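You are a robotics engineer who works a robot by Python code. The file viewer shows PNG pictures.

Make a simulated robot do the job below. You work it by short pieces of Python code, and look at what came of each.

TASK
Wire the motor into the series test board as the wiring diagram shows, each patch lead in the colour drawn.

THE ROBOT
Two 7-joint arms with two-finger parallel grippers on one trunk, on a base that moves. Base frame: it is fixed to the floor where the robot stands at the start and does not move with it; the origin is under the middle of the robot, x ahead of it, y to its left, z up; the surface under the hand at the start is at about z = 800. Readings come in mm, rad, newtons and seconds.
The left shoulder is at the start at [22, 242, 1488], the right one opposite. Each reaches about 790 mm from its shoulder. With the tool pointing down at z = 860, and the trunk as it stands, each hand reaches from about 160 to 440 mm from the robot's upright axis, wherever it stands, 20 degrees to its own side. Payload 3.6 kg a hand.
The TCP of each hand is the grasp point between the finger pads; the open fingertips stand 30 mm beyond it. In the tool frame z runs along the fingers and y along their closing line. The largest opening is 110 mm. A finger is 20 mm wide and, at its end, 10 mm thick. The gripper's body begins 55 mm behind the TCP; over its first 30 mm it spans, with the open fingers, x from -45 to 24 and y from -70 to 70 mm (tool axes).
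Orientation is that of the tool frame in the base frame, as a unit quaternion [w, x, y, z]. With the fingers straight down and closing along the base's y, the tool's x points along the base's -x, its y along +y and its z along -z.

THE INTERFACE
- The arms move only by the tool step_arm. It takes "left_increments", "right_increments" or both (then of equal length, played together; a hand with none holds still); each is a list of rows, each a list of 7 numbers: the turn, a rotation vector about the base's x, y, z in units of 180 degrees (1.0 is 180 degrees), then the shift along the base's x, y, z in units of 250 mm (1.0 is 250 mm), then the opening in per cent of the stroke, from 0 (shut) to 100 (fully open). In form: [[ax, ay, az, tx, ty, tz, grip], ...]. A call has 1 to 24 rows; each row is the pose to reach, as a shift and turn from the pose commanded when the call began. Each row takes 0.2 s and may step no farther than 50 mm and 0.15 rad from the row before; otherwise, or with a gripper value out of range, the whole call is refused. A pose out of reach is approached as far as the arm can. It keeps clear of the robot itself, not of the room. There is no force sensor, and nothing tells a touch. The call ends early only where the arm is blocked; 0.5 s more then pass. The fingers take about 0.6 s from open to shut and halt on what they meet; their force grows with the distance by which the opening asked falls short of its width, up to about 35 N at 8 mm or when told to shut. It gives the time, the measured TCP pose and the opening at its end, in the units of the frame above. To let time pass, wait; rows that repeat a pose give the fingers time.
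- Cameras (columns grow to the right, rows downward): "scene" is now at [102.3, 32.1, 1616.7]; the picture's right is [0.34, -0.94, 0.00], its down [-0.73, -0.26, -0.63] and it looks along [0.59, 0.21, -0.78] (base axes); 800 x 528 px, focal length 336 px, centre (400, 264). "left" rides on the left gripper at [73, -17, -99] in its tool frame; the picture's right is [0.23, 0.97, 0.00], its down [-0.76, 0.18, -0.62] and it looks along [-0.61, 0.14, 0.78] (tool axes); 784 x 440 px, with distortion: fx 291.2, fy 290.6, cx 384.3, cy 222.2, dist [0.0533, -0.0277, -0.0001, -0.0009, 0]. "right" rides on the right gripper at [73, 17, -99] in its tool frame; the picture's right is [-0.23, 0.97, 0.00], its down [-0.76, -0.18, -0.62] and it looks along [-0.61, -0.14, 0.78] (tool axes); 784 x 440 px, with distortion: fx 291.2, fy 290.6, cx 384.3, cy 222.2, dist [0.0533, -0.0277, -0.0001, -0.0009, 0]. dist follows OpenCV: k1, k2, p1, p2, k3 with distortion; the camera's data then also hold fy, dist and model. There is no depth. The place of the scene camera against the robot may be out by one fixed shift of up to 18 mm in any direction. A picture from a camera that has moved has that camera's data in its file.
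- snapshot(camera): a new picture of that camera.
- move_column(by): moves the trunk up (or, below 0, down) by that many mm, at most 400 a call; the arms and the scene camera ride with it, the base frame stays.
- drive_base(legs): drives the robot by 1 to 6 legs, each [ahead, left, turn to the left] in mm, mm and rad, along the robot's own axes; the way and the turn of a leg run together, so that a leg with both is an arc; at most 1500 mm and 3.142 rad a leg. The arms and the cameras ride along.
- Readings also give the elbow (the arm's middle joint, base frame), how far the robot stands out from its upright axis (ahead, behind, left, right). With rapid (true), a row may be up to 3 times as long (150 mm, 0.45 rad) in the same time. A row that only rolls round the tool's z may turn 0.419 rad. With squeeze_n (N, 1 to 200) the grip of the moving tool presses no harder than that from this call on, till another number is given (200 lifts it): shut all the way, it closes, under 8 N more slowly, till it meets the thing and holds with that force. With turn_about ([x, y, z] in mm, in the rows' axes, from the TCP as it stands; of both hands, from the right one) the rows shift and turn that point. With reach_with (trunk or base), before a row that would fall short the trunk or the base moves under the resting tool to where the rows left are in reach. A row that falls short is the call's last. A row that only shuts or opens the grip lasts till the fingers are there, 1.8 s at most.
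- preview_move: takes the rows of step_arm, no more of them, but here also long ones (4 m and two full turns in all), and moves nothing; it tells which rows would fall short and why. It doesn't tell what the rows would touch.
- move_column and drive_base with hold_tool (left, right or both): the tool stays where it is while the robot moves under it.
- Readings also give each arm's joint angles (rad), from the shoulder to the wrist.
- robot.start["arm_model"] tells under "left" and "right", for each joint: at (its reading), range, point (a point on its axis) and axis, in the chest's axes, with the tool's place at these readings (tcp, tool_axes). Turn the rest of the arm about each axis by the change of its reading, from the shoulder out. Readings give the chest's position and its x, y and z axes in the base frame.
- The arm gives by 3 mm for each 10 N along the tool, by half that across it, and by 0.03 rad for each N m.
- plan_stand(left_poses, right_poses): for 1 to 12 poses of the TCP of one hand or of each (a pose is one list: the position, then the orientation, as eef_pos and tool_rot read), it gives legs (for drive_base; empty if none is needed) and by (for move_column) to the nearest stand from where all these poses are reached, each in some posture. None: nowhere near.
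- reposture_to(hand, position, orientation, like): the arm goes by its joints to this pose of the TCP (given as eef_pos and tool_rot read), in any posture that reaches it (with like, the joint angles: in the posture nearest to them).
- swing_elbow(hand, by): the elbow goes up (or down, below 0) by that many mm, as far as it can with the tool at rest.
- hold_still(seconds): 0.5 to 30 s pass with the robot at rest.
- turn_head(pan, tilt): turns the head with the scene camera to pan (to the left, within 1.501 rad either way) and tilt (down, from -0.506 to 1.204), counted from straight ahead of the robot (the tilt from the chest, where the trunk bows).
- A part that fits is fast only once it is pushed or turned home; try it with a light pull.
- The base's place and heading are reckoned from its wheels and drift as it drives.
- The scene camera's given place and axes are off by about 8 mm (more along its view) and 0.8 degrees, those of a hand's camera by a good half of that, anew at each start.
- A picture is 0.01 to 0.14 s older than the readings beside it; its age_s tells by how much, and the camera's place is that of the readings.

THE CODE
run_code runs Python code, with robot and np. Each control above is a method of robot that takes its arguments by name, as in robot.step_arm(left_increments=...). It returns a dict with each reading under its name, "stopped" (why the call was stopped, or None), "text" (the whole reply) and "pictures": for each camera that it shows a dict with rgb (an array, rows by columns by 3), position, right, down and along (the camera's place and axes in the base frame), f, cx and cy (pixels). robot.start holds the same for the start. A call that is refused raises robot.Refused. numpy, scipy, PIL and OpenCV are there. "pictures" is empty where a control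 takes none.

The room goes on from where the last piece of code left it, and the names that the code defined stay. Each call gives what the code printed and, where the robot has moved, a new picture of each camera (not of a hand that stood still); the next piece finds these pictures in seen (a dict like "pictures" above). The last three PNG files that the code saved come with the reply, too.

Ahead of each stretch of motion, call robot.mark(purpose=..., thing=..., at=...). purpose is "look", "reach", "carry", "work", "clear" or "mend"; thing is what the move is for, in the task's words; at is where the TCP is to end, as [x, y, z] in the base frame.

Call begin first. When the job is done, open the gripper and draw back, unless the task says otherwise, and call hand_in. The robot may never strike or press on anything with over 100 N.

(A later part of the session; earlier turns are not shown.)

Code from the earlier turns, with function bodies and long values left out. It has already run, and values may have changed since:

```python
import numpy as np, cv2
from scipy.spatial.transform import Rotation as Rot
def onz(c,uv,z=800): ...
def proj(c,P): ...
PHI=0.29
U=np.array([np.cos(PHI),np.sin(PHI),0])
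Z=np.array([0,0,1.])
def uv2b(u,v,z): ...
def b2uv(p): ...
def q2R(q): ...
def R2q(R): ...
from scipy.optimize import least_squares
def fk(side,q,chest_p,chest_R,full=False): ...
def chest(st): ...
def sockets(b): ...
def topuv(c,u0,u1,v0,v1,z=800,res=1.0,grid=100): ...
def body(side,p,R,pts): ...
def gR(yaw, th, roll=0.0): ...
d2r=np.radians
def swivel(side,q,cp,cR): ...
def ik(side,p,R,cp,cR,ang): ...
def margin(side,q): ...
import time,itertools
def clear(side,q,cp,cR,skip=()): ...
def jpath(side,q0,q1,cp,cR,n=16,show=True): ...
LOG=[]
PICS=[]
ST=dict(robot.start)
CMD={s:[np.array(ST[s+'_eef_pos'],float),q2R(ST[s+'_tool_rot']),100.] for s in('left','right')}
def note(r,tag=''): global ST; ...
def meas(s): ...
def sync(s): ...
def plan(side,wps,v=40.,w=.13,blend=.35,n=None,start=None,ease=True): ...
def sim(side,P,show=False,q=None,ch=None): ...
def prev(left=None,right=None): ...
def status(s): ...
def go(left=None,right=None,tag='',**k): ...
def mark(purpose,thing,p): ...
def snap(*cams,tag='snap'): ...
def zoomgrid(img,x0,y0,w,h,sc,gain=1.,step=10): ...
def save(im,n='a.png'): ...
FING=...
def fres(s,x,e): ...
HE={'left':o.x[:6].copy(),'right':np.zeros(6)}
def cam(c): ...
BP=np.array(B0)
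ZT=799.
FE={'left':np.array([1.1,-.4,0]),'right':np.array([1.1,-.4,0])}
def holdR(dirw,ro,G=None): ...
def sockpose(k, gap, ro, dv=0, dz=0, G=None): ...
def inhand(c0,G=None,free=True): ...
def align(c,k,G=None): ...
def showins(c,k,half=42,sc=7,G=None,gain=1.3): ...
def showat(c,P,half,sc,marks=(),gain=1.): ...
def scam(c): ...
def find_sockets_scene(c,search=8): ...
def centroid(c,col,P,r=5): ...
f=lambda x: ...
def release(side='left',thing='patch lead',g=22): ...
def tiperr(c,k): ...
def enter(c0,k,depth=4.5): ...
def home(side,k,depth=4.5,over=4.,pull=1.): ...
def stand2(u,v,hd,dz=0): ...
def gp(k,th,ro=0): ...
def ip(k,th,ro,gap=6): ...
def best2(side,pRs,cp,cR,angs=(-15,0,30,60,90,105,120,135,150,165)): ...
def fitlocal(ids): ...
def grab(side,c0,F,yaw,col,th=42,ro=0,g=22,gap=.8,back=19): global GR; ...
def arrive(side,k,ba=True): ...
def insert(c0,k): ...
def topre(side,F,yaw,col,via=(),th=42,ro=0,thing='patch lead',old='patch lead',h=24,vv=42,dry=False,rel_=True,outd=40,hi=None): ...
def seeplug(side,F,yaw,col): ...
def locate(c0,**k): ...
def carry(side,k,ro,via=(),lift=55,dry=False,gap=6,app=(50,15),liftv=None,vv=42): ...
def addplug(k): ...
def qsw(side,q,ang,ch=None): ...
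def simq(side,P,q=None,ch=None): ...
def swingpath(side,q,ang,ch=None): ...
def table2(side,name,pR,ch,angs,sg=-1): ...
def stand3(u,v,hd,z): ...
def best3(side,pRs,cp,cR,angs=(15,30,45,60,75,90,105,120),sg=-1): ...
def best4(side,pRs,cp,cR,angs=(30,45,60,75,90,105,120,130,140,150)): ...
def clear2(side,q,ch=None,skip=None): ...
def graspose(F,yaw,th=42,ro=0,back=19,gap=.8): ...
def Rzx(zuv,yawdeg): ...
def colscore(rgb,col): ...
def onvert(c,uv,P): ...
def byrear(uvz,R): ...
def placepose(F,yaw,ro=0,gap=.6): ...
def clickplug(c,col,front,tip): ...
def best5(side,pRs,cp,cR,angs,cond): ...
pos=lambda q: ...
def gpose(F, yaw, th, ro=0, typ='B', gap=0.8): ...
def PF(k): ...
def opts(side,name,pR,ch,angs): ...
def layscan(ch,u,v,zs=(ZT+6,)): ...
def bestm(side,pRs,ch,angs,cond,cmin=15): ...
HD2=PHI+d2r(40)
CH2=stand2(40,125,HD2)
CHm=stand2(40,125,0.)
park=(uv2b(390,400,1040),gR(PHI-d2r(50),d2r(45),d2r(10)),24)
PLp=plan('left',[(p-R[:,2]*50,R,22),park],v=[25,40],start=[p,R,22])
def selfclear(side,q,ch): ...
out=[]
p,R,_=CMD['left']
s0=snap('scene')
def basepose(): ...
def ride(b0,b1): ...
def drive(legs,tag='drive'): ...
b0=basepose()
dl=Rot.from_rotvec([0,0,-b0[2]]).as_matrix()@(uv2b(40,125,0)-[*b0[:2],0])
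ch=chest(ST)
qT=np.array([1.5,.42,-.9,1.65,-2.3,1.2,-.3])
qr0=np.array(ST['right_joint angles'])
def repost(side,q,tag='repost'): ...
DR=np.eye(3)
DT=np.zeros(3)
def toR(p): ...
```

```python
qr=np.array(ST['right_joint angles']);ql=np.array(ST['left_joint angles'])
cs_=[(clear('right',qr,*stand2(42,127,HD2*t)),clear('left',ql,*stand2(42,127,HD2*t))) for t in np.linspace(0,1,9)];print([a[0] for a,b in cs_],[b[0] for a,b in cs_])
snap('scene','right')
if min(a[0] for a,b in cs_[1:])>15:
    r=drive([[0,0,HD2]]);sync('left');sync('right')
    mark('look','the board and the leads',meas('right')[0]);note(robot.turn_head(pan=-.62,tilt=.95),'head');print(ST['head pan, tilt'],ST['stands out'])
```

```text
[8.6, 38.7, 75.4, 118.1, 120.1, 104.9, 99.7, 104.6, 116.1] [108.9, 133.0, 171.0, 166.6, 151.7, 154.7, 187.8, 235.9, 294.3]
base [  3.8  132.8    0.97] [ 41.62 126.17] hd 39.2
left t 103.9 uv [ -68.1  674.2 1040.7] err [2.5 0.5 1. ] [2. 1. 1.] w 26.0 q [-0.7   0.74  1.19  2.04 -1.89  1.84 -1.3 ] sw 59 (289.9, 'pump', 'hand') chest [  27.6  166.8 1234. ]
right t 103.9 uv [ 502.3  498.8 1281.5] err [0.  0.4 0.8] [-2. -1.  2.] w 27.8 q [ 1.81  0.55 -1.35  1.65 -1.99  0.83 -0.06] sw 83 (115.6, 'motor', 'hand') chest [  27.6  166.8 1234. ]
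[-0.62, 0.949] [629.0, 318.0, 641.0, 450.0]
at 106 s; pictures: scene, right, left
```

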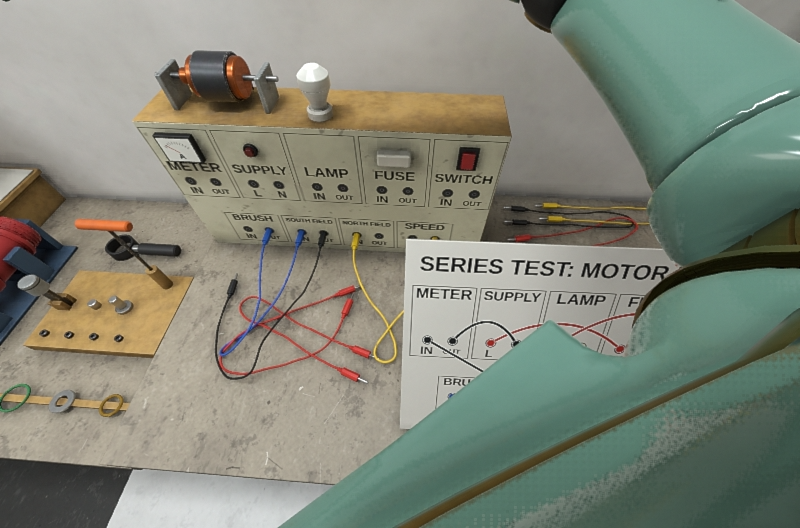

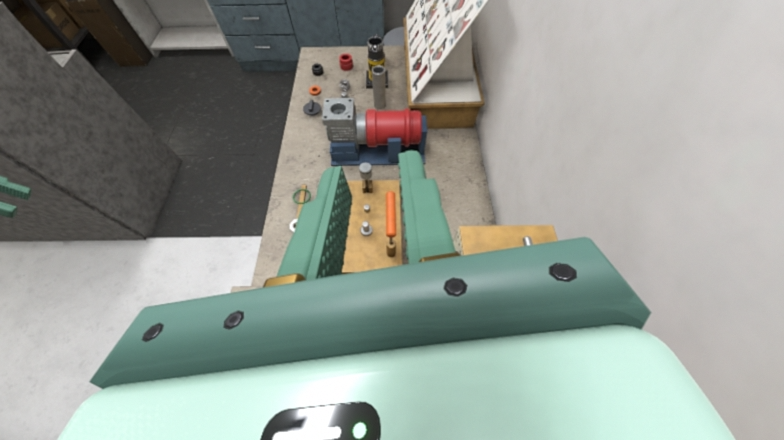

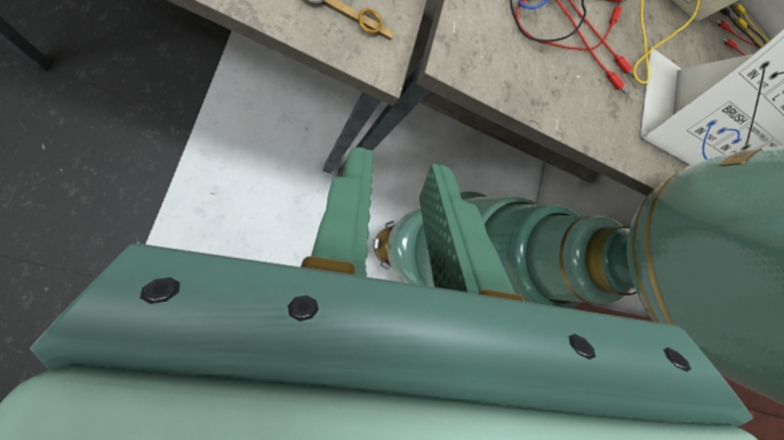

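```python
s0,l0,r0=snap('scene','left','right')
rid=[c['id'] for c in PICS if c['cam']=='right'];print(rid,[PICS[i]['st']['right_width'] for i in rid])
save(np.hstack([zoomgrid(PICS[1]['rgb'],240,170,55,60,9,1.6),zoomgrid(PICS[1]['rgb'],472,120,55,65,9,1.6)[:540]]),'a.png')
save(np.hstack([zoomgrid(PICS[9]['rgb'],312,150,55,60,9,1.6),zoomgrid(PICS[9]['rgb'],385,140,55,60,9,1.6)]),'b.png')
pre=[c for c in PICS if c['cam']=='scene' and abs(c['st']['robot x, y, heading'][1])<10][-1]
A=topuv(scam(pre),170,560,170,600,z=ZT+3,res=1,grid=0);Bv=topuv(cam(l0),170,560,170,600,z=ZT+3,res=1,grid=0);Cv=topuv(scam(s0),170,560,170,600,z=ZT+3,res=1,grid=0)
save(np.hstack([A,cv2.addWeighted(A,.5,Bv,.5,0),cv2.addWeighted(A,.5,Cv,.5,0)]),'c.png')
```

```text
[1, 9, 57, 60] [109.9, 27.8, 27.8, 27.8]
at 106 s; pictures: a.png, b.png, c.png
```

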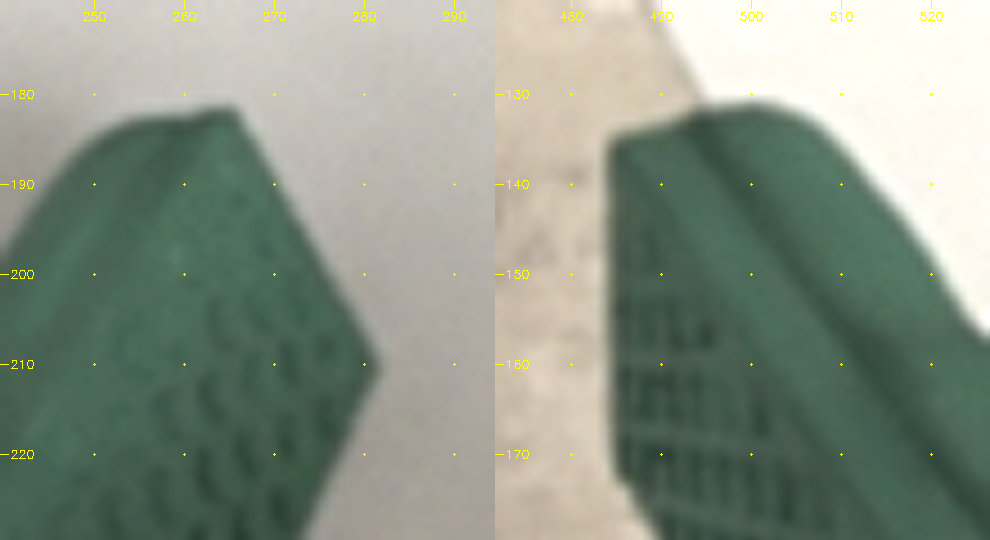

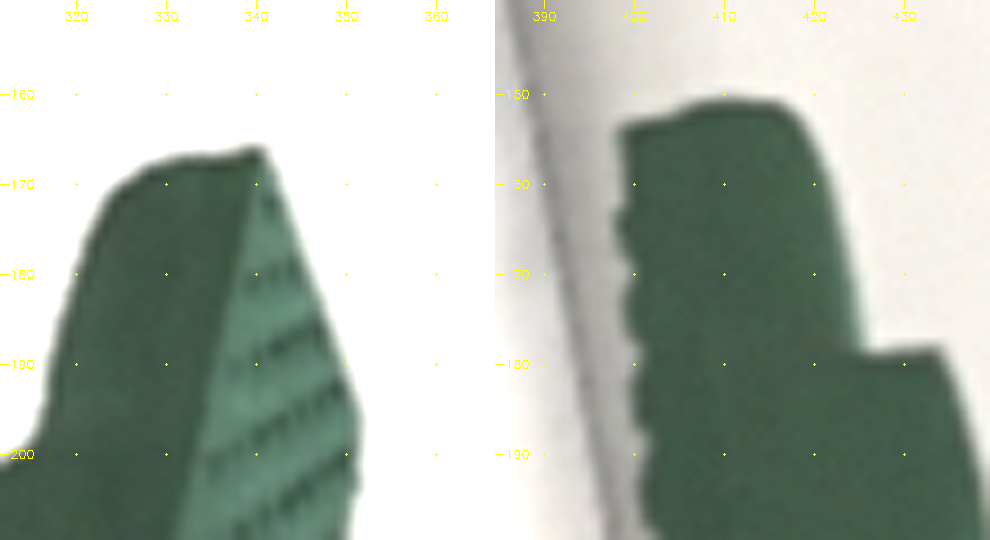

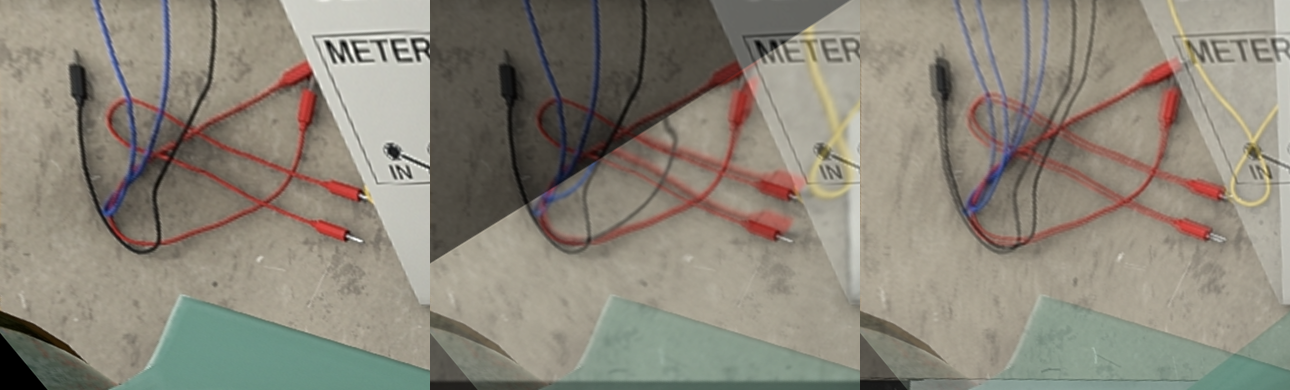

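```python
FING['right']=[(109.9,-1,1,(265.7,181.0)),(109.9,-1,-1,(282,210.5)),(109.9,1,1,(484,134.8)),(109.9,1,-1,(484.7,172.3)),(27.8,-1,1,(340.7,165.5)),(27.8,-1,-1,(351.7,196.5)),(27.8,1,1,(398,153.6))]
o=least_squares(lambda x:np.r_[fres('right',x[:6],x[6:]),x[:3]/6,x[3:6]/.007,(x[6:]-FE['left'])/.15],np.r_[np.zeros(6),FE['left']],x_scale='jac');HE['right']=o.x[:6].copy();FE['right']=o.x[6:].copy();print(o.x[:3],o.x[3:6]*1000,o.x[6:],o.fun[:14]*.4)
# drift: map = DR @ reading + DT
def tomap_state(s,R=None,t=None):
    R=DR if R is None else R;t=DT if t is None else t;s=dict(s)
    for k in list(s):
        if k.endswith('eef_pos') or k.endswith('_elbow') or k=='chest position':s[k]=R@np.array(s[k],float)+t
        elif k.endswith('tool_rot'):s[k]=R2q(R@q2R(s[k]))
        elif k=='chest axes':s[k]=np.array(s[k],float)@R.T
    return s
def tomap_cam(c,R=None,t=None):
    R=DR if R is None else R;t=DT if t is None else t;c=dict(c);c['position']=R@np.array(c['position'],float)+t
    for k in('right','down','along'):c[k]=R@np.array(c[k],float)
    return c
def note(r,tag=''):
    global ST
    ST={**ST,**tomap_state({k:v for k,v in r.items() if k not in('pictures','text')})}
    LOG.append((tag,{k:v for k,v in r.items() if k!='pictures'}))
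    for k,c in r.get('pictures',{}).items():
        c=tomap_cam(c);c['cam']=k;c['st']={a:b for a,b in ST.items() if a!='arm_model'};c['tag']=tag;c['cmd']={s:[np.copy(x) for x in CMD[s]] for s in CMD};c['id']=len(PICS);PICS.append(c)
    if r.get('stopped'):print('STOPPED:',r['stopped'])
    return r
def rows(side,P):
    p0,R0,_=CMD[side]
    return [[*map(float,DR.T@Rot.from_matrix(R@R0.T).as_rotvec()/np.pi),*map(float,DR.T@(p-p0)/250),float(np.clip(g,0,100))] for p,R,g in P]
def mark(purpose,thing,p): robot.mark(purpose=purpose,thing=thing,at=[float(round(x,1)) for x in toR(np.array(p,float))])
def driftRT(x):
    R=Rot.from_rotvec([0,0,x[2]]).as_matrix();c=uv2b(450,300,0);return R,c-R@c+[x[0],x[1],0]
def apply_drift(x,since):
    global DR,DT,ST
    R,t=driftRT(x);DR,DT=R@DR,R@DT+t;ST=tomap_state(ST,R,t)
    for s in CMD:CMD[s][0]=R@CMD[s][0]+t;CMD[s][1]=R@CMD[s][1]
    for i in range(since,len(PICS)):
        c=tomap_cam(PICS[i],R,t);c['st']=tomap_state(c['st'],R,t);c['cmd']={s:[R@v[0]+t,R@v[1],v[2]] for s,v in c['cmd'].items()};c.pop('fit',None);PICS[i].update(c);PICS[i].pop('fit',None)
    print('drift now',b2uv(DR@uv2b(450,300,0)+DT-uv2b(450,300,0))[:2],'%.4f'%np.arctan2(DR[1,0],DR[0,0]))
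SINCE=s0['id']
# scene sockets and the plugs on the table seen by the scene and the left camera
sk=find_sockets_scene(scam(s0),12);print(list(sk));S=sockets(BP)
cB=cam(PICS[46]);reds=[]
for a in((368,256),(328,268),(451,292)):
    P_=uv2b(*a,ZT+6);P_=onz(scam(pre),centroid(scam(pre),'r',P_),ZT+6);reds.append(P_)
obs=[(scam(s0),S[k],uv,.5) for k,uv in sk.items()]+[(scam(s0),P_,centroid(scam(s0),'r',P_),1.) for P_ in reds]
ol=[(cam(l0),P_,centroid(cam(l0),'r',P_,6),1.) for P_ in reds[:2]]+[(cam(l0),uv2b(449.4,184.3,803),np.array([651.,69.]),2.),(cam(l0),uv2b(255,182,802),np.array([643.,131.]),2.)]
for nm,ob in(('scene',obs),('left',ol)):
    f=lambda x:np.r_[np.concatenate([(proj(tomap_cam(c_,*driftRT(x)),P_)-uv)/w for c_,P_,uv,w in ob]),x[2]/.01]
    o=least_squares(f,np.zeros(3),loss='soft_l1',x_scale='jac');print(nm,b2uv(np.r_[o.x[:2],0]),o.x[2],np.sqrt(np.mean(o.fun**2)));globals()['dx_'+nm]=o.x
```

```text
[-0.67  6.   -5.25] [ 1.54 -1.92 -6.87] [ 0.95 -0.24 -0.61] [-0.18 -0.12  0.02 -0.23  0.1   0.45 -0.14 -0.84 -0.11  0.12  0.17  0.57  0.15  0.02]
['MO', 'L', 'N', 'LI', 'LO', 'FI', 'FO', 'WI', 'WO', 'BI', 'SO', 'NO']
scene [-2.74  4.45  0.  ] 0.016247406104223552 0.5795409703084016
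left [-4.98  6.51  0.  ] -0.00012945736258078091 4.162371343871328
at 106 s; pictures: none, as the robot has not moved
```

```python
apply_drift((dx_scene+dx_left)/2,SINCE);ch=chest(ST)
Fb,Yb=PF('B2a');pg,Rg=gpose(Fb,Yb,33,-10)
Pa=plan('right',[(uv2b(560,150,1240),gR(PHI+d2r(45),d2r(52))),(uv2b(520,-200,1200),gR(PHI+d2r(-12),d2r(45),d2r(0)),22)],v=44,w=.14)
qa=sim('right',Pa,True);print([selfclear('right',qa,ch)]);prev(right=Pa)
Pb=plan('right',[(uv2b(580,-285,1040),gR(Yb,d2r(38),d2r(-8))),(pg+uv2b(65,2,90),Rg),(pg+Z*22,Rg)],v=[35,30,25],start=Pa[-1]);sim('right',Pb,True,q=qa)
```

```text
drift now [-3.86  5.48] 0.0081
0 [ 501.  482. 1279.] [ 1.82  0.61 -1.36  1.74 -2.07  0.86  0.06] 84 (117.1, 'motor', 'hand')
1 [ 508.  441. 1274.] [ 1.84  0.72 -1.37  1.89 -2.19  0.95  0.23] 84 (117.5, 'lamp', 'hand')
2 [ 516.  399. 1269.] [ 1.86  0.83 -1.37  2.03 -2.26  1.05  0.34] 85 (113.8, 'motor', 'hand')
3 [ 523.  358. 1264.] [ 1.88  0.94 -1.38  2.14 -2.31  1.14  0.42] 85 (109.0, 'lamp', 'hand')
4 [ 530.  317. 1260.] [ 1.91  1.05 -1.38  2.24 -2.33  1.23  0.48] 84 (101.9, 'lamp', 'hand')
5 [ 538.  276. 1255.] [ 1.94  1.16 -1.38  2.32 -2.34  1.32  0.51] 84 (102.4, 'lamp', 'hand')
6 [ 544.  234. 1250.] [ 1.97  1.27 -1.38  2.39 -2.33  1.41  0.52] 82 (118.1, 'lamp', 'hand')
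7 [ 549.  193. 1245.] [ 2.01  1.38 -1.37  2.44 -2.32  1.51  0.51] 80 (131.8, 'card', 'upper')
8 [ 551.  152. 1240.] [ 2.04  1.49 -1.36  2.49 -2.3   1.6   0.48] 77 (117.2, 'wallr', 'upper')
9 [ 551.  110. 1235.] [ 2.06  1.6  -1.34  2.49 -2.32  1.69  0.47] 73 (91.2, 'wallr', 'upper')
10 [ 550.   69. 1231.] [ 2.08  1.73 -1.31  2.49 -2.33  1.78  0.44] 69 (67.7, 'wallr', 'upper')
11 [ 546.   27. 1226.] [ 2.09  1.86 -1.27  2.49 -2.34  1.87  0.39] 65 (47.7, 'wallr', 'upper')
12 [ 541.  -15. 1221.] [ 2.09  1.99 -1.22  2.49 -2.35  1.93  0.34] 61 (32.2, 'wallr', 'upper')
13 [ 536.  -56. 1216.] [ 2.08  2.13 -1.18  2.49 -2.37  1.98  0.28] 58 (21.6, 'wallr', 'upper')
14 [ 532.  -98. 1212.] [ 2.06  2.25 -1.15  2.49 -2.39  2.    0.23] 57 (16.1, 'wallr', 'upper')
15 [ 527. -140. 1207.] [ 2.04  2.36 -1.13  2.49 -2.42  2.01  0.18] 57 (14.8, 'wallr', 'upper')
16 [ 522. -181. 1202.] [ 2.01  2.45 -1.13  2.49 -2.45  2.01  0.15] 58 (16.3, 'wallr', 'upper')
17 [ 520. -200. 1200.] [ 2.    2.49 -1.13  2.49 -2.47  2.    0.14] 59 (17.6, 'wallr', 'upper')
sim right 18 rows; worst (14.8, 'wallr', 'upper', 15) margin 0.02 err 56.6 q [ 2.    2.49 -1.13  2.49 -2.47  2.    0.14] swivel 59
[235]
preview: right hand would fall short: row 10, 11, 12, 13, 14, 15, 16, 17, 18 (row 10: joint 4 at its end (1 is at the shoulder); short by 22.0 mm and 0.052 rad; the last pose is in reach with the trunk moved by -50.0 mm; with reach_with the robot looks for a place from which the rows are in reach)
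0 [ 526. -208. 1184.] [ 2.05  2.52 -1.21  2.49 -2.47  1.94  0.09] 59 (21.6, 'wallr', 'upper')
1 [ 537. -224. 1156.] [ 2.13  2.55 -1.34  2.44 -2.47  1.86 -0.02] 58 (28.6, 'wallr', 'upper')
2 [ 547. -239. 1127.] [ 2.24  2.55 -1.44  2.36 -2.49  1.84 -0.16] 54 (37.1, 'wallr', 'upper')
3 [ 558. -254. 1098.] [ 2.32  2.55 -1.52  2.26 -2.48  1.81 -0.3 ] 52 (44.7, 'wallr', 'upper')
4 [ 568. -268. 1070.] [ 2.35  2.55 -1.59  2.15 -2.44  1.75 -0.41] 52 (48.5, 'wallr', 'upper')
5 [ 570. -278. 1042.] [ 2.33  2.55 -1.64  2.07 -2.35  1.65 -0.47] 55 (46.9, 'wallr', 'upper')
6 [ 566. -283. 1015.] [ 2.21  2.55 -1.72  2.04 -2.23  1.45 -0.42] 64 (37.7, 'wallr', 'upper')
7 [ 553. -284.  989.] [ 1.95  2.55 -1.83  2.03 -1.99  1.09 -0.28] 83 (21.8, 'wallr', 'upper')
8 [ 540. -283.  963.] [ 1.66  2.55 -1.96  2.01 -1.74  0.69 -0.17] 104 (15.1, 'wallr', 'upper')
9 [ 526. -283.  938.] [ 1.57  2.55 -2.06  2.   -1.63  0.51 -0.17] 114 (15.6, 'wallr', 'upper')
10 [ 511. -283.  916.] [ 1.56  2.55 -2.14  1.98 -1.59  0.42 -0.19] 118 (15.8, 'wallr', 'upper')
11 [ 495. -283.  897.] [ 1.55  2.55 -2.22  1.98 -1.54  0.34 -0.23] 123 (16.1, 'wallr', 'upper')
12 [ 478. -284.  880.] [ 1.56  2.55 -2.3   1.97 -1.47  0.26 -0.29] 126 (16.3, 'wallr', 'upper')
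13 [ 461. -284.  862.] [ 1.57  2.55 -2.38  1.95 -1.37  0.2  -0.4 ] 130 (16.6, 'wallr', 'upper')
14 [ 453. -284.  854.] [ 1.58  2.55 -2.41  1.94 -1.29  0.17 -0.49] 131 (16.7, 'wallr', 'upper')
sim right 15 rows; worst (15.1, 'wallr', 'upper', 8) margin 0.02 err 63.8 q [ 1.58  2.55 -2.41  1.94 -1.29  0.17 -0.49] swivel 131
at 106 s; pictures: scene
```

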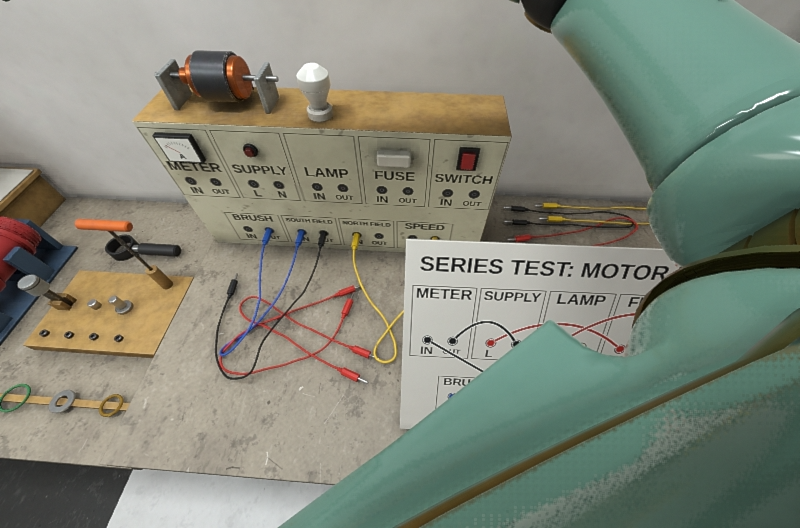

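```python
def allq(name,pR,angs,ch_=None):
    ch_=ch_ or chest(ST);print(name)
    for a in angs:
        for q in ik('right',*pR,*ch_,a):
            if q[5]>0:print('   ',a,q,'m%.2f'%margin('right',q),clear('right',q,*ch_,skip=['table']))
allq('B2a',gpose(Fb,Yb,33,-10),(45,60,75,90,105,120,135,150,165))
allq('Y2b',gpose(*PF('Y2b'),20,8),(75,90,105,120,135,150))
allq('K2b',gpose(*PF('K2b'),33,5),(90,105,120,135,150))
allq('R3b',gpose(*PF('R3b'),33,0),(90,105,120,135,150))
```

```text
B2a
    45 [-0.5  -0.03  1.4   1.88 -2.54  1.6  -1.1 ] m0.33 (13.4, 'card', 'fore')
    60 [-0.7   0.02  1.24  1.88 -2.33  1.35 -0.9 ] m0.42 (18.5, 'card', 'wrist')
    75 [-0.89  0.1   1.09  1.88 -2.14  1.09 -0.74] m0.26 (18.6, 'card', 'wrist')
    90 [-1.06  0.21  0.95  1.88 -1.97  0.84 -0.6 ] m0.09 (18.6, 'card', 'wrist')
    135 [ 1.61  2.5  -2.5   1.88 -0.94  0.09 -0.79] m0.07 (14.2, 'wallr', 'upper')
    150 [ 1.45  2.33 -2.56  1.88  1.29  0.19 -2.93] m0.01 (10.0, 'wallr', 'upper')
Y2b
    75 [-0.21  1.04  0.31  1.23 -2.1   1.39 -1.86] m0.77 (-39.3, 'card', 'upper')
    90 [-0.28  1.18  0.17  1.23 -1.82  1.19 -1.78] m0.87 (-11.7, 'card', 'upper')
    105 [-0.32  1.32 -0.02  1.23 -1.53  1.01 -1.76] m0.84 (23.9, 'card', 'upper')
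    120 [-0.14  1.47 -0.42  1.23 -1.21  0.84 -1.81] m1.02 (28.9, 'wallb', 'hand')
    135 [ 1.72  1.5  -2.48  1.23 -0.82  0.7  -1.94] m0.08 (28.9, 'wallb', 'hand')
    150 [-1.06  1.78  0.08  1.23 -0.37  0.63 -2.19] m0.09 (28.9, 'wallb', 'hand')
K2b
    90 [-0.18  1.16  0.02  1.28 -1.58  1.14 -1.81] m0.97 (-23.7, 'card', 'upper')
    105 [-0.14  1.31 -0.24  1.28 -1.27  0.96 -1.84] m1.02 (14.8, 'card', 'upper')
    120 [ 0.26  1.44 -0.84  1.28 -0.91  0.82 -1.95] m1.05 (41.4, 'wallb', 'hand')
    135 [ 1.48  1.44 -2.27  1.28 -0.5   0.72 -2.16] m0.29 (41.4, 'wallb', 'hand')
R3b
    90 [-0.52  1.08  0.35  1.44 -1.69  1.34 -1.96] m0.63 (-25.9, 'card', 'fore')
    105 [-0.65  1.24  0.26  1.44 -1.4   1.14 -1.97] m0.50 (4.7, 'card', 'fore')
    120 [-0.8   1.4   0.21  1.44 -1.07  0.96 -2.05] m0.35 (36.7, 'card', 'fore')
    135 [ 1.15  1.59 -1.95  1.44 -0.69  0.83 -2.21] m0.62 (67.7, 'card', 'fore')
    150 [-0.8   1.73 -0.21  1.44 -0.28  0.78 -2.47] m0.35 (90.1, 'wallb', 'wrist')
at 106 s; pictures: none, as the robot has not moved
```

```python
for k,th,ro in(('B2a',1,-6),('B2a',-12,-4),('B2b',-12,5),('B2a',-25,0)):
    allq('%s %d'%(k,th),gpose(*PF(k),th,ro),(105,120,135,150,165))
ch=chest(ST)
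for th in(1,-12,-25):
  for u,v,y in((250,350,-90),(250,400,-90),(260,380,-60)):
    pR=gpose(uv2b(u,v,ZT+6),PHI+d2r(y),th);print('lay',th,u,v,y)
    for a in(105,120,135):
        for q in ik('right',*pR,*ch,a):
            if q[5]>0:print('   ',a,q,'m%.2f'%margin('right',q),clear('right',q,*ch,skip=['table'])[:2],selfclear('right',q,ch))
```

```text
B2a 1
    105 [ 1.9   2.43 -2.28  1.8  -2.11  1.23 -0.26] m0.14 (14.0, 'card', 'fore')
    120 [ 1.69  2.3  -2.3   1.8  -1.9   0.97 -0.14] m0.26 (10.1, 'wallr', 'upper')
    135 [ 1.45  2.17 -2.29  1.8  -1.67  0.72 -0.07] m0.28 (14.0, 'wallr', 'upper')
    150 [ 1.15  2.04 -2.2   1.8  -1.38  0.48 -0.09] m0.37 (15.4, 'card', 'fore')
    165 [ 0.73  1.94 -1.99  1.8  -0.84  0.27 -0.39] m0.58 (14.8, 'card', 'fore')
B2a -12
    105 [ 1.94  2.3  -2.31  1.72 -2.18  1.5  -0.31] m0.25 (12.8, 'card', 'fore')
    120 [ 1.71  2.17 -2.31  1.72 -1.93  1.25 -0.2 ] m0.25 (14.4, 'wallr', 'upper')
    135 [ 1.43  2.05 -2.25  1.72 -1.68  1.   -0.14] m0.32 (19.3, 'card', 'fore')
    150 [ 1.04  1.94 -2.07  1.72 -1.39  0.77 -0.15] m0.49 (23.6, 'card', 'fore')
    165 [ 0.49  1.87 -1.73  1.72 -1.01  0.56 -0.28] m0.69 (28.1, 'card', 'fore')
B2b -12
    105 [ 1.94  2.3  -2.31  1.69 -2.35  1.53 -0.28] m0.26 (17.4, 'wallr', 'upper')
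    120 [ 1.72  2.18 -2.31  1.69 -2.11  1.29 -0.14] m0.25 (14.3, 'wallr', 'upper')
    135 [ 1.44  2.05 -2.26  1.69 -1.88  1.04 -0.03] m0.31 (22.0, 'wallr', 'upper')
    150 [ 1.06  1.94 -2.09  1.69 -1.63  0.8   0.02] m0.47 (27.3, 'card', 'fore')
    165 [ 0.52  1.87 -1.76  1.69 -1.33  0.57 -0.01] m0.69 (31.1, 'card', 'fore')
B2a -25
    105 [-1.08  0.99  0.71  1.58 -2.28  1.78 -0.37] m0.07 (9.3, 'card', 'fore')
    105 [ 2.06  2.15 -2.43  1.58 -2.28  1.78 -0.37] m0.13 (9.3, 'card', 'fore')
    120 [ 1.82  2.01 -2.41  1.58 -2.    1.53 -0.25] m0.15 (20.8, 'card', 'fore')
    135 [ 1.47  1.89 -2.28  1.58 -1.72  1.29 -0.18] m0.29 (33.4, 'card', 'fore')
    150 [ 0.88  1.79 -1.9   1.58 -1.43  1.06 -0.18] m0.67 (35.5, 'cardbase', 'hand')
    165 [ 0.05  1.79 -1.27  1.58 -1.1   0.87 -0.26] m0.77 (35.5, 'cardbase', 'hand')
lay 1 250 350 -90
    105 [ 1.51 -0.06 -2.12  1.72 -2.18  1.27 -2.49] m0.34 (34.7, 'card') 77
    120 [ 1.67 -0.17 -2.28  1.72 -1.97  1.03 -2.36] m0.23 (73.2, 'card') 77
    135 [ 1.81 -0.31 -2.43  1.72 -1.74  0.79 -2.28] m0.09 (101.1, 'card') 77
lay 1 250 400 -90
    105 [ 1.5  -0.16 -2.09  1.49 -2.07  1.28 -2.64] m0.24 (42.8, 'card') 108
    120 [ 1.64 -0.26 -2.26  1.49 -1.82  1.06 -2.56] m0.15 (83.5, 'card') 108
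    135 [ 1.77 -0.37 -2.42  1.49 -1.55  0.84 -2.53] m0.03 (120.2, 'card') 108
lay 1 260 380 -60
    105 [ 1.5  -0.11 -2.1   1.59 -2.13  1.28 -3.1 ] m-0.10 (38.9, 'card') 123
    120 [ 1.65 -0.21 -2.27  1.59 -1.89  1.05 -3.  ] m0.00 (79.8, 'card') 123
    135 [ 1.79 -0.33 -2.42  1.59 -1.64  0.82 -2.95] m0.06 (104.7, 'card') 123
lay -12 250 350 -90
    105 [ 1.51  0.01 -2.16  1.87 -2.49  1.17 -2.21] m0.37 (19.8, 'card') 65
    120 [ 1.67 -0.12 -2.32  1.87 -2.37  0.95 -1.99] m0.25 (57.7, 'card') 65
    135 [ 1.81 -0.26 -2.46  1.87 -2.29  0.73 -1.76] m0.11 (79.6, 'card') 65
lay -12 250 400 -90
    105 [ 1.5  -0.08 -2.12  1.67 -2.35  1.13 -2.35] m0.32 (34.9, 'card') 97
    120 [ 1.66 -0.19 -2.28  1.67 -2.18  0.91 -2.17] m0.21 (74.5, 'card') 97
    135 [ 1.79 -0.32 -2.43  1.67 -2.03  0.68 -2.01] m0.08 (110.5, 'card') 97
lay -12 260 380 -60
    105 [ 1.51  0.01 -2.12  1.73 -2.25  1.03 -2.91] m0.09 (24.8, 'card') 116
    120 [ 1.66 -0.1  -2.29  1.73 -2.1   0.8  -2.74] m0.27 (61.6, 'card') 116
    135 [ 1.8  -0.24 -2.45  1.73 -1.96  0.57 -2.57] m0.12 (81.9, 'card') 116
lay -25 250 350 -90
    105 [ 1.49  0.08 -2.24  2.01 -2.91  1.16 -1.94] m-0.04 (-7.7, 'card') 47
    120 [ 1.64 -0.07 -2.39  2.01 -2.88  1.02 -1.65] m-0.02 (30.9, 'card') 47
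    135 [ 1.78 -0.23 -2.52  2.01 -2.9   0.89 -1.34] m-0.04 (54.1, 'card') 47
lay -25 250 400 -90
    105 [ 1.49 -0.   -2.18  1.83 -2.75  1.08 -2.03] m0.11 (12.3, 'card') 79
    120 [ 1.64 -0.13 -2.34  1.83 -2.7   0.91 -1.76] m0.17 (52.7, 'card') 79
    135 [ 1.78 -0.28 -2.48  1.83 -2.7   0.75 -1.46] m0.08 (86.8, 'card') 79
lay -25 260 380 -60
    105 [ 1.49  0.15 -2.16  1.85 -2.49  0.8  -2.68] m0.32 (-4.3, 'card') 110
    120 [ 1.64  0.02 -2.34  1.85 -2.5   0.61 -2.37] m0.23 (28.0, 'card') 110
    135 [ 1.78 -0.13 -2.5   1.85 -2.65  0.44 -1.95] m0.07 (54.6, 'card') 110
at 106 s; pictures: none, as the robot has not moved
```

```python
def bywrist(w,zuv,yaw,g=None): R=Rzx(zuv,yaw);return (uv2b(*w)+R[:,2]*190,R,g)
Fb,Yb=PF('B2b');pg,Rg=gpose(Fb,Yb,-22,4)
PA=plan('right',[bywrist((530,150,1390),(.2,.5,-.84),65),bywrist((560,-130,1370),(0,.1,-1),35,22),bywrist((570,-280,1230),(-.25,0,-.96),8),(pg+Z*110+U*15,Rg)],v=44,w=.14)
qa=sim('right',PA,True);prev(right=PA)
PA2=plan('right',[(pg,Rg)],v=25,start=PA[-1]);qg=sim('right',PA2,q=qa);print(clear2('right',qg))
```

```text
0 [ 503.  482. 1277.] [ 1.83  0.6  -1.37  1.71 -2.01  0.89  0.  ] 84 (116.0, 'motor', 'hand')
1 [ 515.  440. 1269.] [ 1.88  0.7  -1.39  1.81 -2.02  1.01  0.07] 85 (112.9, 'motor', 'hand')
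2 [ 526.  398. 1260.] [ 1.92  0.8  -1.42  1.89 -2.01  1.14  0.11] 86 (101.2, 'motor', 'hand')
3 [ 537.  357. 1252.] [ 1.97  0.89 -1.44  1.95 -1.99  1.26  0.12] 86 (92.2, 'lamp', 'hand')
4 [ 549.  315. 1244.] [ 2.01  0.97 -1.47  1.99 -1.96  1.38  0.11] 86 (81.1, 'lamp', 'hand')
5 [ 557.  273. 1236.] [ 2.06  1.05 -1.5   2.02 -1.95  1.51  0.09] 85 (80.6, 'lamp', 'hand')
6 [ 563.  231. 1229.] [ 2.11  1.14 -1.53  2.05 -1.94  1.64  0.06] 84 (99.7, 'lamp', 'hand')
7 [ 566.  188. 1222.] [ 2.14  1.24 -1.55  2.09 -1.93  1.73  0.02] 82 (124.7, 'lamp', 'hand')
8 [ 566.  144. 1216.] [ 2.18  1.35 -1.56  2.13 -1.94  1.84 -0.04] 79 (132.6, 'board', 'hand')
9 [ 565.  101. 1210.] [ 2.21  1.46 -1.57  2.15 -1.97  1.97 -0.12] 76 (122.6, 'wallr', 'upper')
10 [ 564.   57. 1204.] [ 2.24  1.56 -1.57  2.16 -2.03  2.13 -0.23] 72 (101.0, 'wallr', 'upper')
11 [ 563.   13. 1198.] [ 2.25  1.66 -1.55  2.15 -2.13  2.3  -0.37] 68 (83.2, 'wallr', 'upper')
12 [ 562.  -30. 1192.] [ 2.21  1.74 -1.5   2.13 -2.27  2.49 -0.54] 65 (68.0, 'wallr', 'upper')
13 [ 560.  -73. 1184.] [ 2.11  1.83 -1.4   2.09 -2.4   2.64 -0.72] 65 (53.5, 'wallr', 'upper')
14 [ 557. -112. 1169.] [ 1.99  1.92 -1.34  2.07 -2.48  2.7  -0.84] 67 (39.7, 'wallr', 'upper')
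15 [ 551. -149. 1149.] [ 1.93  2.01 -1.35  2.03 -2.51  2.69 -0.87] 70 (29.0, 'wallr', 'upper')
16 [ 544. -184. 1123.] [ 1.91  2.09 -1.41  2.   -2.54  2.66 -0.88] 73 (21.8, 'wallr', 'upper')
17 [ 536. -217. 1096.] [ 1.89  2.16 -1.49  1.95 -2.56  2.62 -0.88] 76 (17.5, 'wallr', 'upper')
18 [ 529. -251. 1069.] [ 1.89  2.2  -1.57  1.88 -2.59  2.57 -0.88] 78 (15.2, 'wallr', 'upper')
19 [ 520. -279. 1038.] [ 1.91  2.23 -1.66  1.81 -2.62  2.52 -0.85] 81 (14.8, 'wallr', 'upper')
20 [ 509. -297. 1000.] [ 1.95  2.26 -1.79  1.78 -2.66  2.45 -0.82] 83 (16.0, 'wallr', 'upper')
21 [ 497. -311.  960.] [ 2.    2.27 -1.93  1.73 -2.7   2.38 -0.78] 85 (18.5, 'wallr', 'upper')
22 [ 492. -317.  942.] [ 2.03  2.28 -1.99  1.7  -2.72  2.34 -0.77] 86 (20.0, 'wallr', 'upper')
sim right 23 rows; worst (14.8, 'wallr', 'upper', 19) margin 0.15 err 0.0 q [ 2.03  2.28 -1.99  1.7  -2.72  2.34 -0.77] swivel 86
preview: every row is in reach
sim right 6 rows; worst (11.8, 'card', 'fore', 5) margin 0.07 err 0.0 q [ 2.31  2.37 -2.31  1.55 -2.79  2.1  -0.69] swivel 83
hand wallr 33; wrist wallr 40; fore card 11; upper wallr 42
at 106 s; pictures: scene
```

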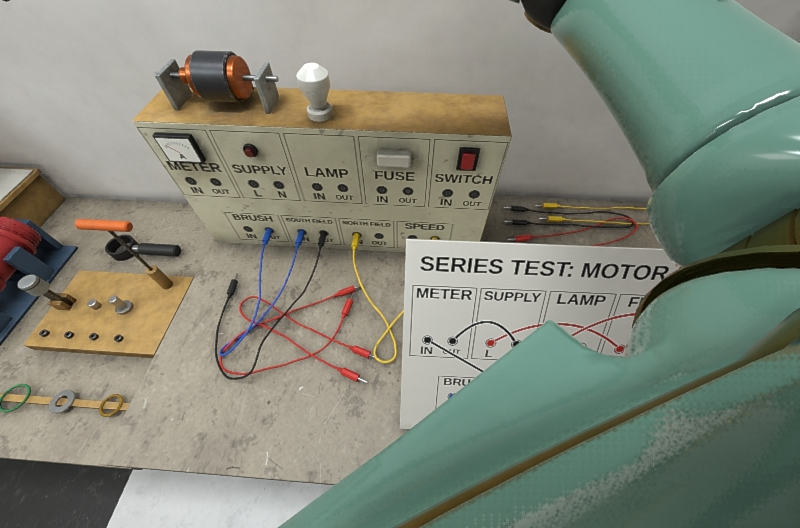

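```python
PA=plan('right',[bywrist((520,150,1350),(.2,.5,-.84),65),bywrist((565,-110,1335),(.05,.1,-1),35,22),bywrist((565,-255,1260),(-.15,0,-.98),10)],v=44,w=.14)
qa=sim('right',PA);prev(right=PA)
mark('reach','far blue patch lead',pg);go(right=PA,tag='over')
r0=snap('right');c=cam(r0);save(topuv(c,200,700,-460,100,z=ZT+4,res=.7,grid=50))
q=np.array(ST['right_joint angles']);ch=chest(ST)
for a in(90,105,120,135):
    q2=qsw('right',q,a);print(a,q2,b2uv(fk('right',q2,*ch,True)[2][3]).round(),clear2('right',q2));sim('right',plan('right',[(pg+Z*110+U*15,Rg),(pg,Rg)],v=30),q=q2)
print('elbow',b2uv(ST['right_elbow']))
```

```text
sim right 20 rows; worst (13.1, 'wallr', 'upper', 19) margin 0.29 err 0.0 q [ 1.79  2.21 -1.51  1.88 -2.43  2.38 -0.7 ] swivel 82
preview: every row is in reach
right t 110.7 uv [ 538.2 -258.2 1070.9] err [ 2.8 -2.6 -1.3] [-1.  2.  1.] w 24.8 q [ 1.71  2.21 -1.48  1.86 -2.34  2.3  -0.66] sw 85 (14.1, 'wallr', 'upper') chest [  24.84  169.79 1230.5 ]
90 [ 1.6   2.22 -1.45  1.86 -2.23  2.19 -0.6 ] [ 287. -328. 1245.] hand wallr 85; wrist wallr 82; fore wallr 29; upper wallr 14
sim right 10 rows; worst (13.3, 'wallr', 'upper', 2) margin 0.20 err 0.0 q [ 1.98  2.17 -2.37  1.55 -2.3   1.7  -0.39] swivel 108
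105 [ 1.28  2.25 -1.36  1.86 -1.91  1.87 -0.46] [ 288. -319. 1302.] hand wallr 85; wrist wallr 82; fore wallr 36; upper wallr 22
sim right 10 rows; worst (21.6, 'wallr', 'upper', 2) margin 0.26 err 0.0 q [ 1.55  1.97 -2.3   1.55 -1.86  1.31 -0.22] swivel 132
120 [ 0.97  2.3  -1.29  1.86 -1.63  1.6  -0.41] [ 298. -299. 1356.] hand wallr 85; wrist wallr 82; fore wallr 54; upper wallr 43
sim right 10 rows; worst (33.1, 'wallr', 'hand', 6) margin 0.27 err 0.0 q [ 1.08  1.86 -2.07  1.55 -1.56  1.06 -0.18] swivel 148
135 [ 0.69  2.36 -1.26  1.86 -1.36  1.36 -0.43] [ 316. -268. 1402.] hand wallr 85; wrist wallr 82; fore wallr 81; upper wallr 73
sim right 10 rows; worst (33.1, 'wallr', 'hand', 6) margin 0.22 err 0.0 q [ 0.67  1.82 -1.79  1.55 -1.36  0.92 -0.2 ] swivel 158
elbow [ 287.31 -329.04 1225.  ]
at 111 s; pictures: scene, right, a.png
```

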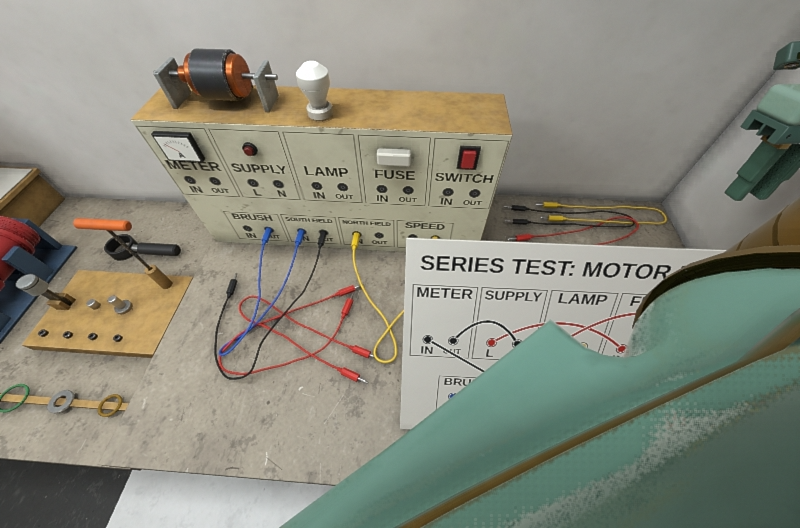

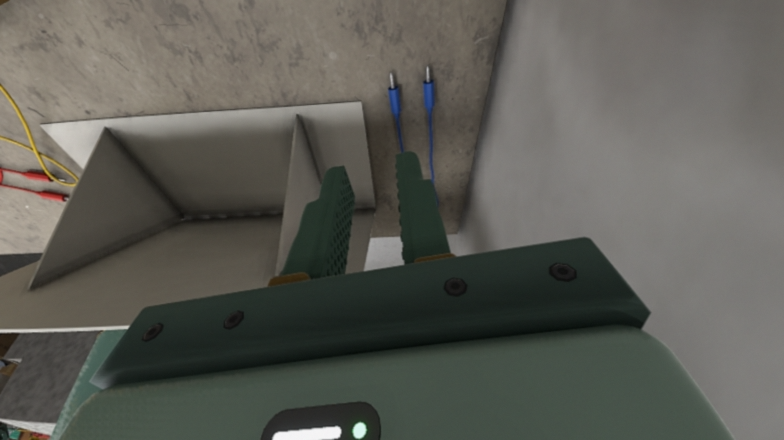

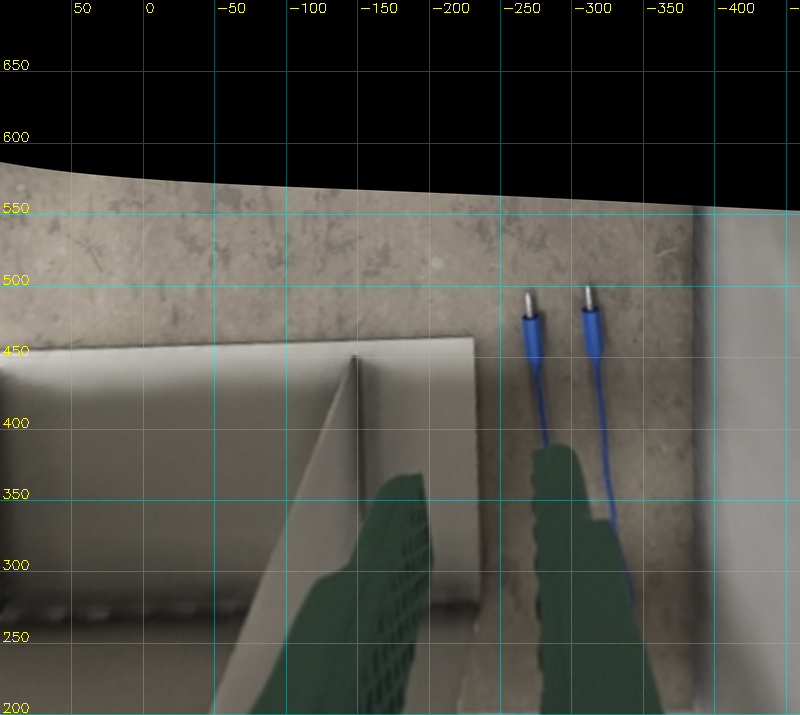

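```python
def swing(side,by):
    r=robot.swing_elbow(hand=side,by=float(by));note(r,'swing');status(side);return r
Fb,Yb,info=clickplug(c,'b',(428,81),(428,66));Fa,Ya,_=clickplug(c,'b',(393,87),(392,72))
swing('right',110)
pg,Rg=gpose(Fb,Yb,-22,4)
P=plan('right',[(pg+Z*110+U*15,Rg),(pg+Z*24,Rg,22)],v=[35,28]);q=sim('right',P);print(clear2('right',q));prev(right=P)
go(right=P,tag='pre');c0,F,yaw=seeplug('right',Fb,Yb,'b')
```

```text
plug [ 481.19 -312.89  805.85] yaw 6.5 (39, 40, 0.71)
plug [ 476.54 -271.23  805.85] yaw 6.3 (36, 38, 0.7)
right t 112.0 uv [ 536.8 -256.7 1070.5] err [ 1.  -1.5 -1.7] [-3.  4. -1.] w 24.8 q [ 1.13  2.27 -1.33  1.87 -1.78  1.73 -0.42] sw 112 (30.2, 'wallr', 'upper') chest [  23.95  168.49 1233.2 ]
sim right 9 rows; worst (28.5, 'wallr', 'upper', 2) margin 0.30 err 0.0 q [ 1.27  1.96 -2.09  1.63 -1.77  1.24 -0.19] swivel 137
hand wallr 39; wrist wallr 48; fore wallr 42; upper wallr 34
preview: every row is in reach
right t 114.2 uv [ 475.6 -310.8  856.2] err [ 0.3  1.1 -0.2] [ 4. -0. -4.] w 24.8 q [ 1.25  1.95 -2.08  1.62 -1.74  1.23 -0.19] sw 138 (36.5, 'wallr', 'upper') chest [  23.95  169.19 1233.2 ]
pic 62 [] 0 shift [0. 0. 0.] [0. 0. 0.] rms 0.00
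plug [ 480.67 -315.31  805.85] yaw 6.8 (43, 61, 0.36)
free fit: dz -0.1 pitch 5.8
at 114 s; pictures: scene, right, a.png
```

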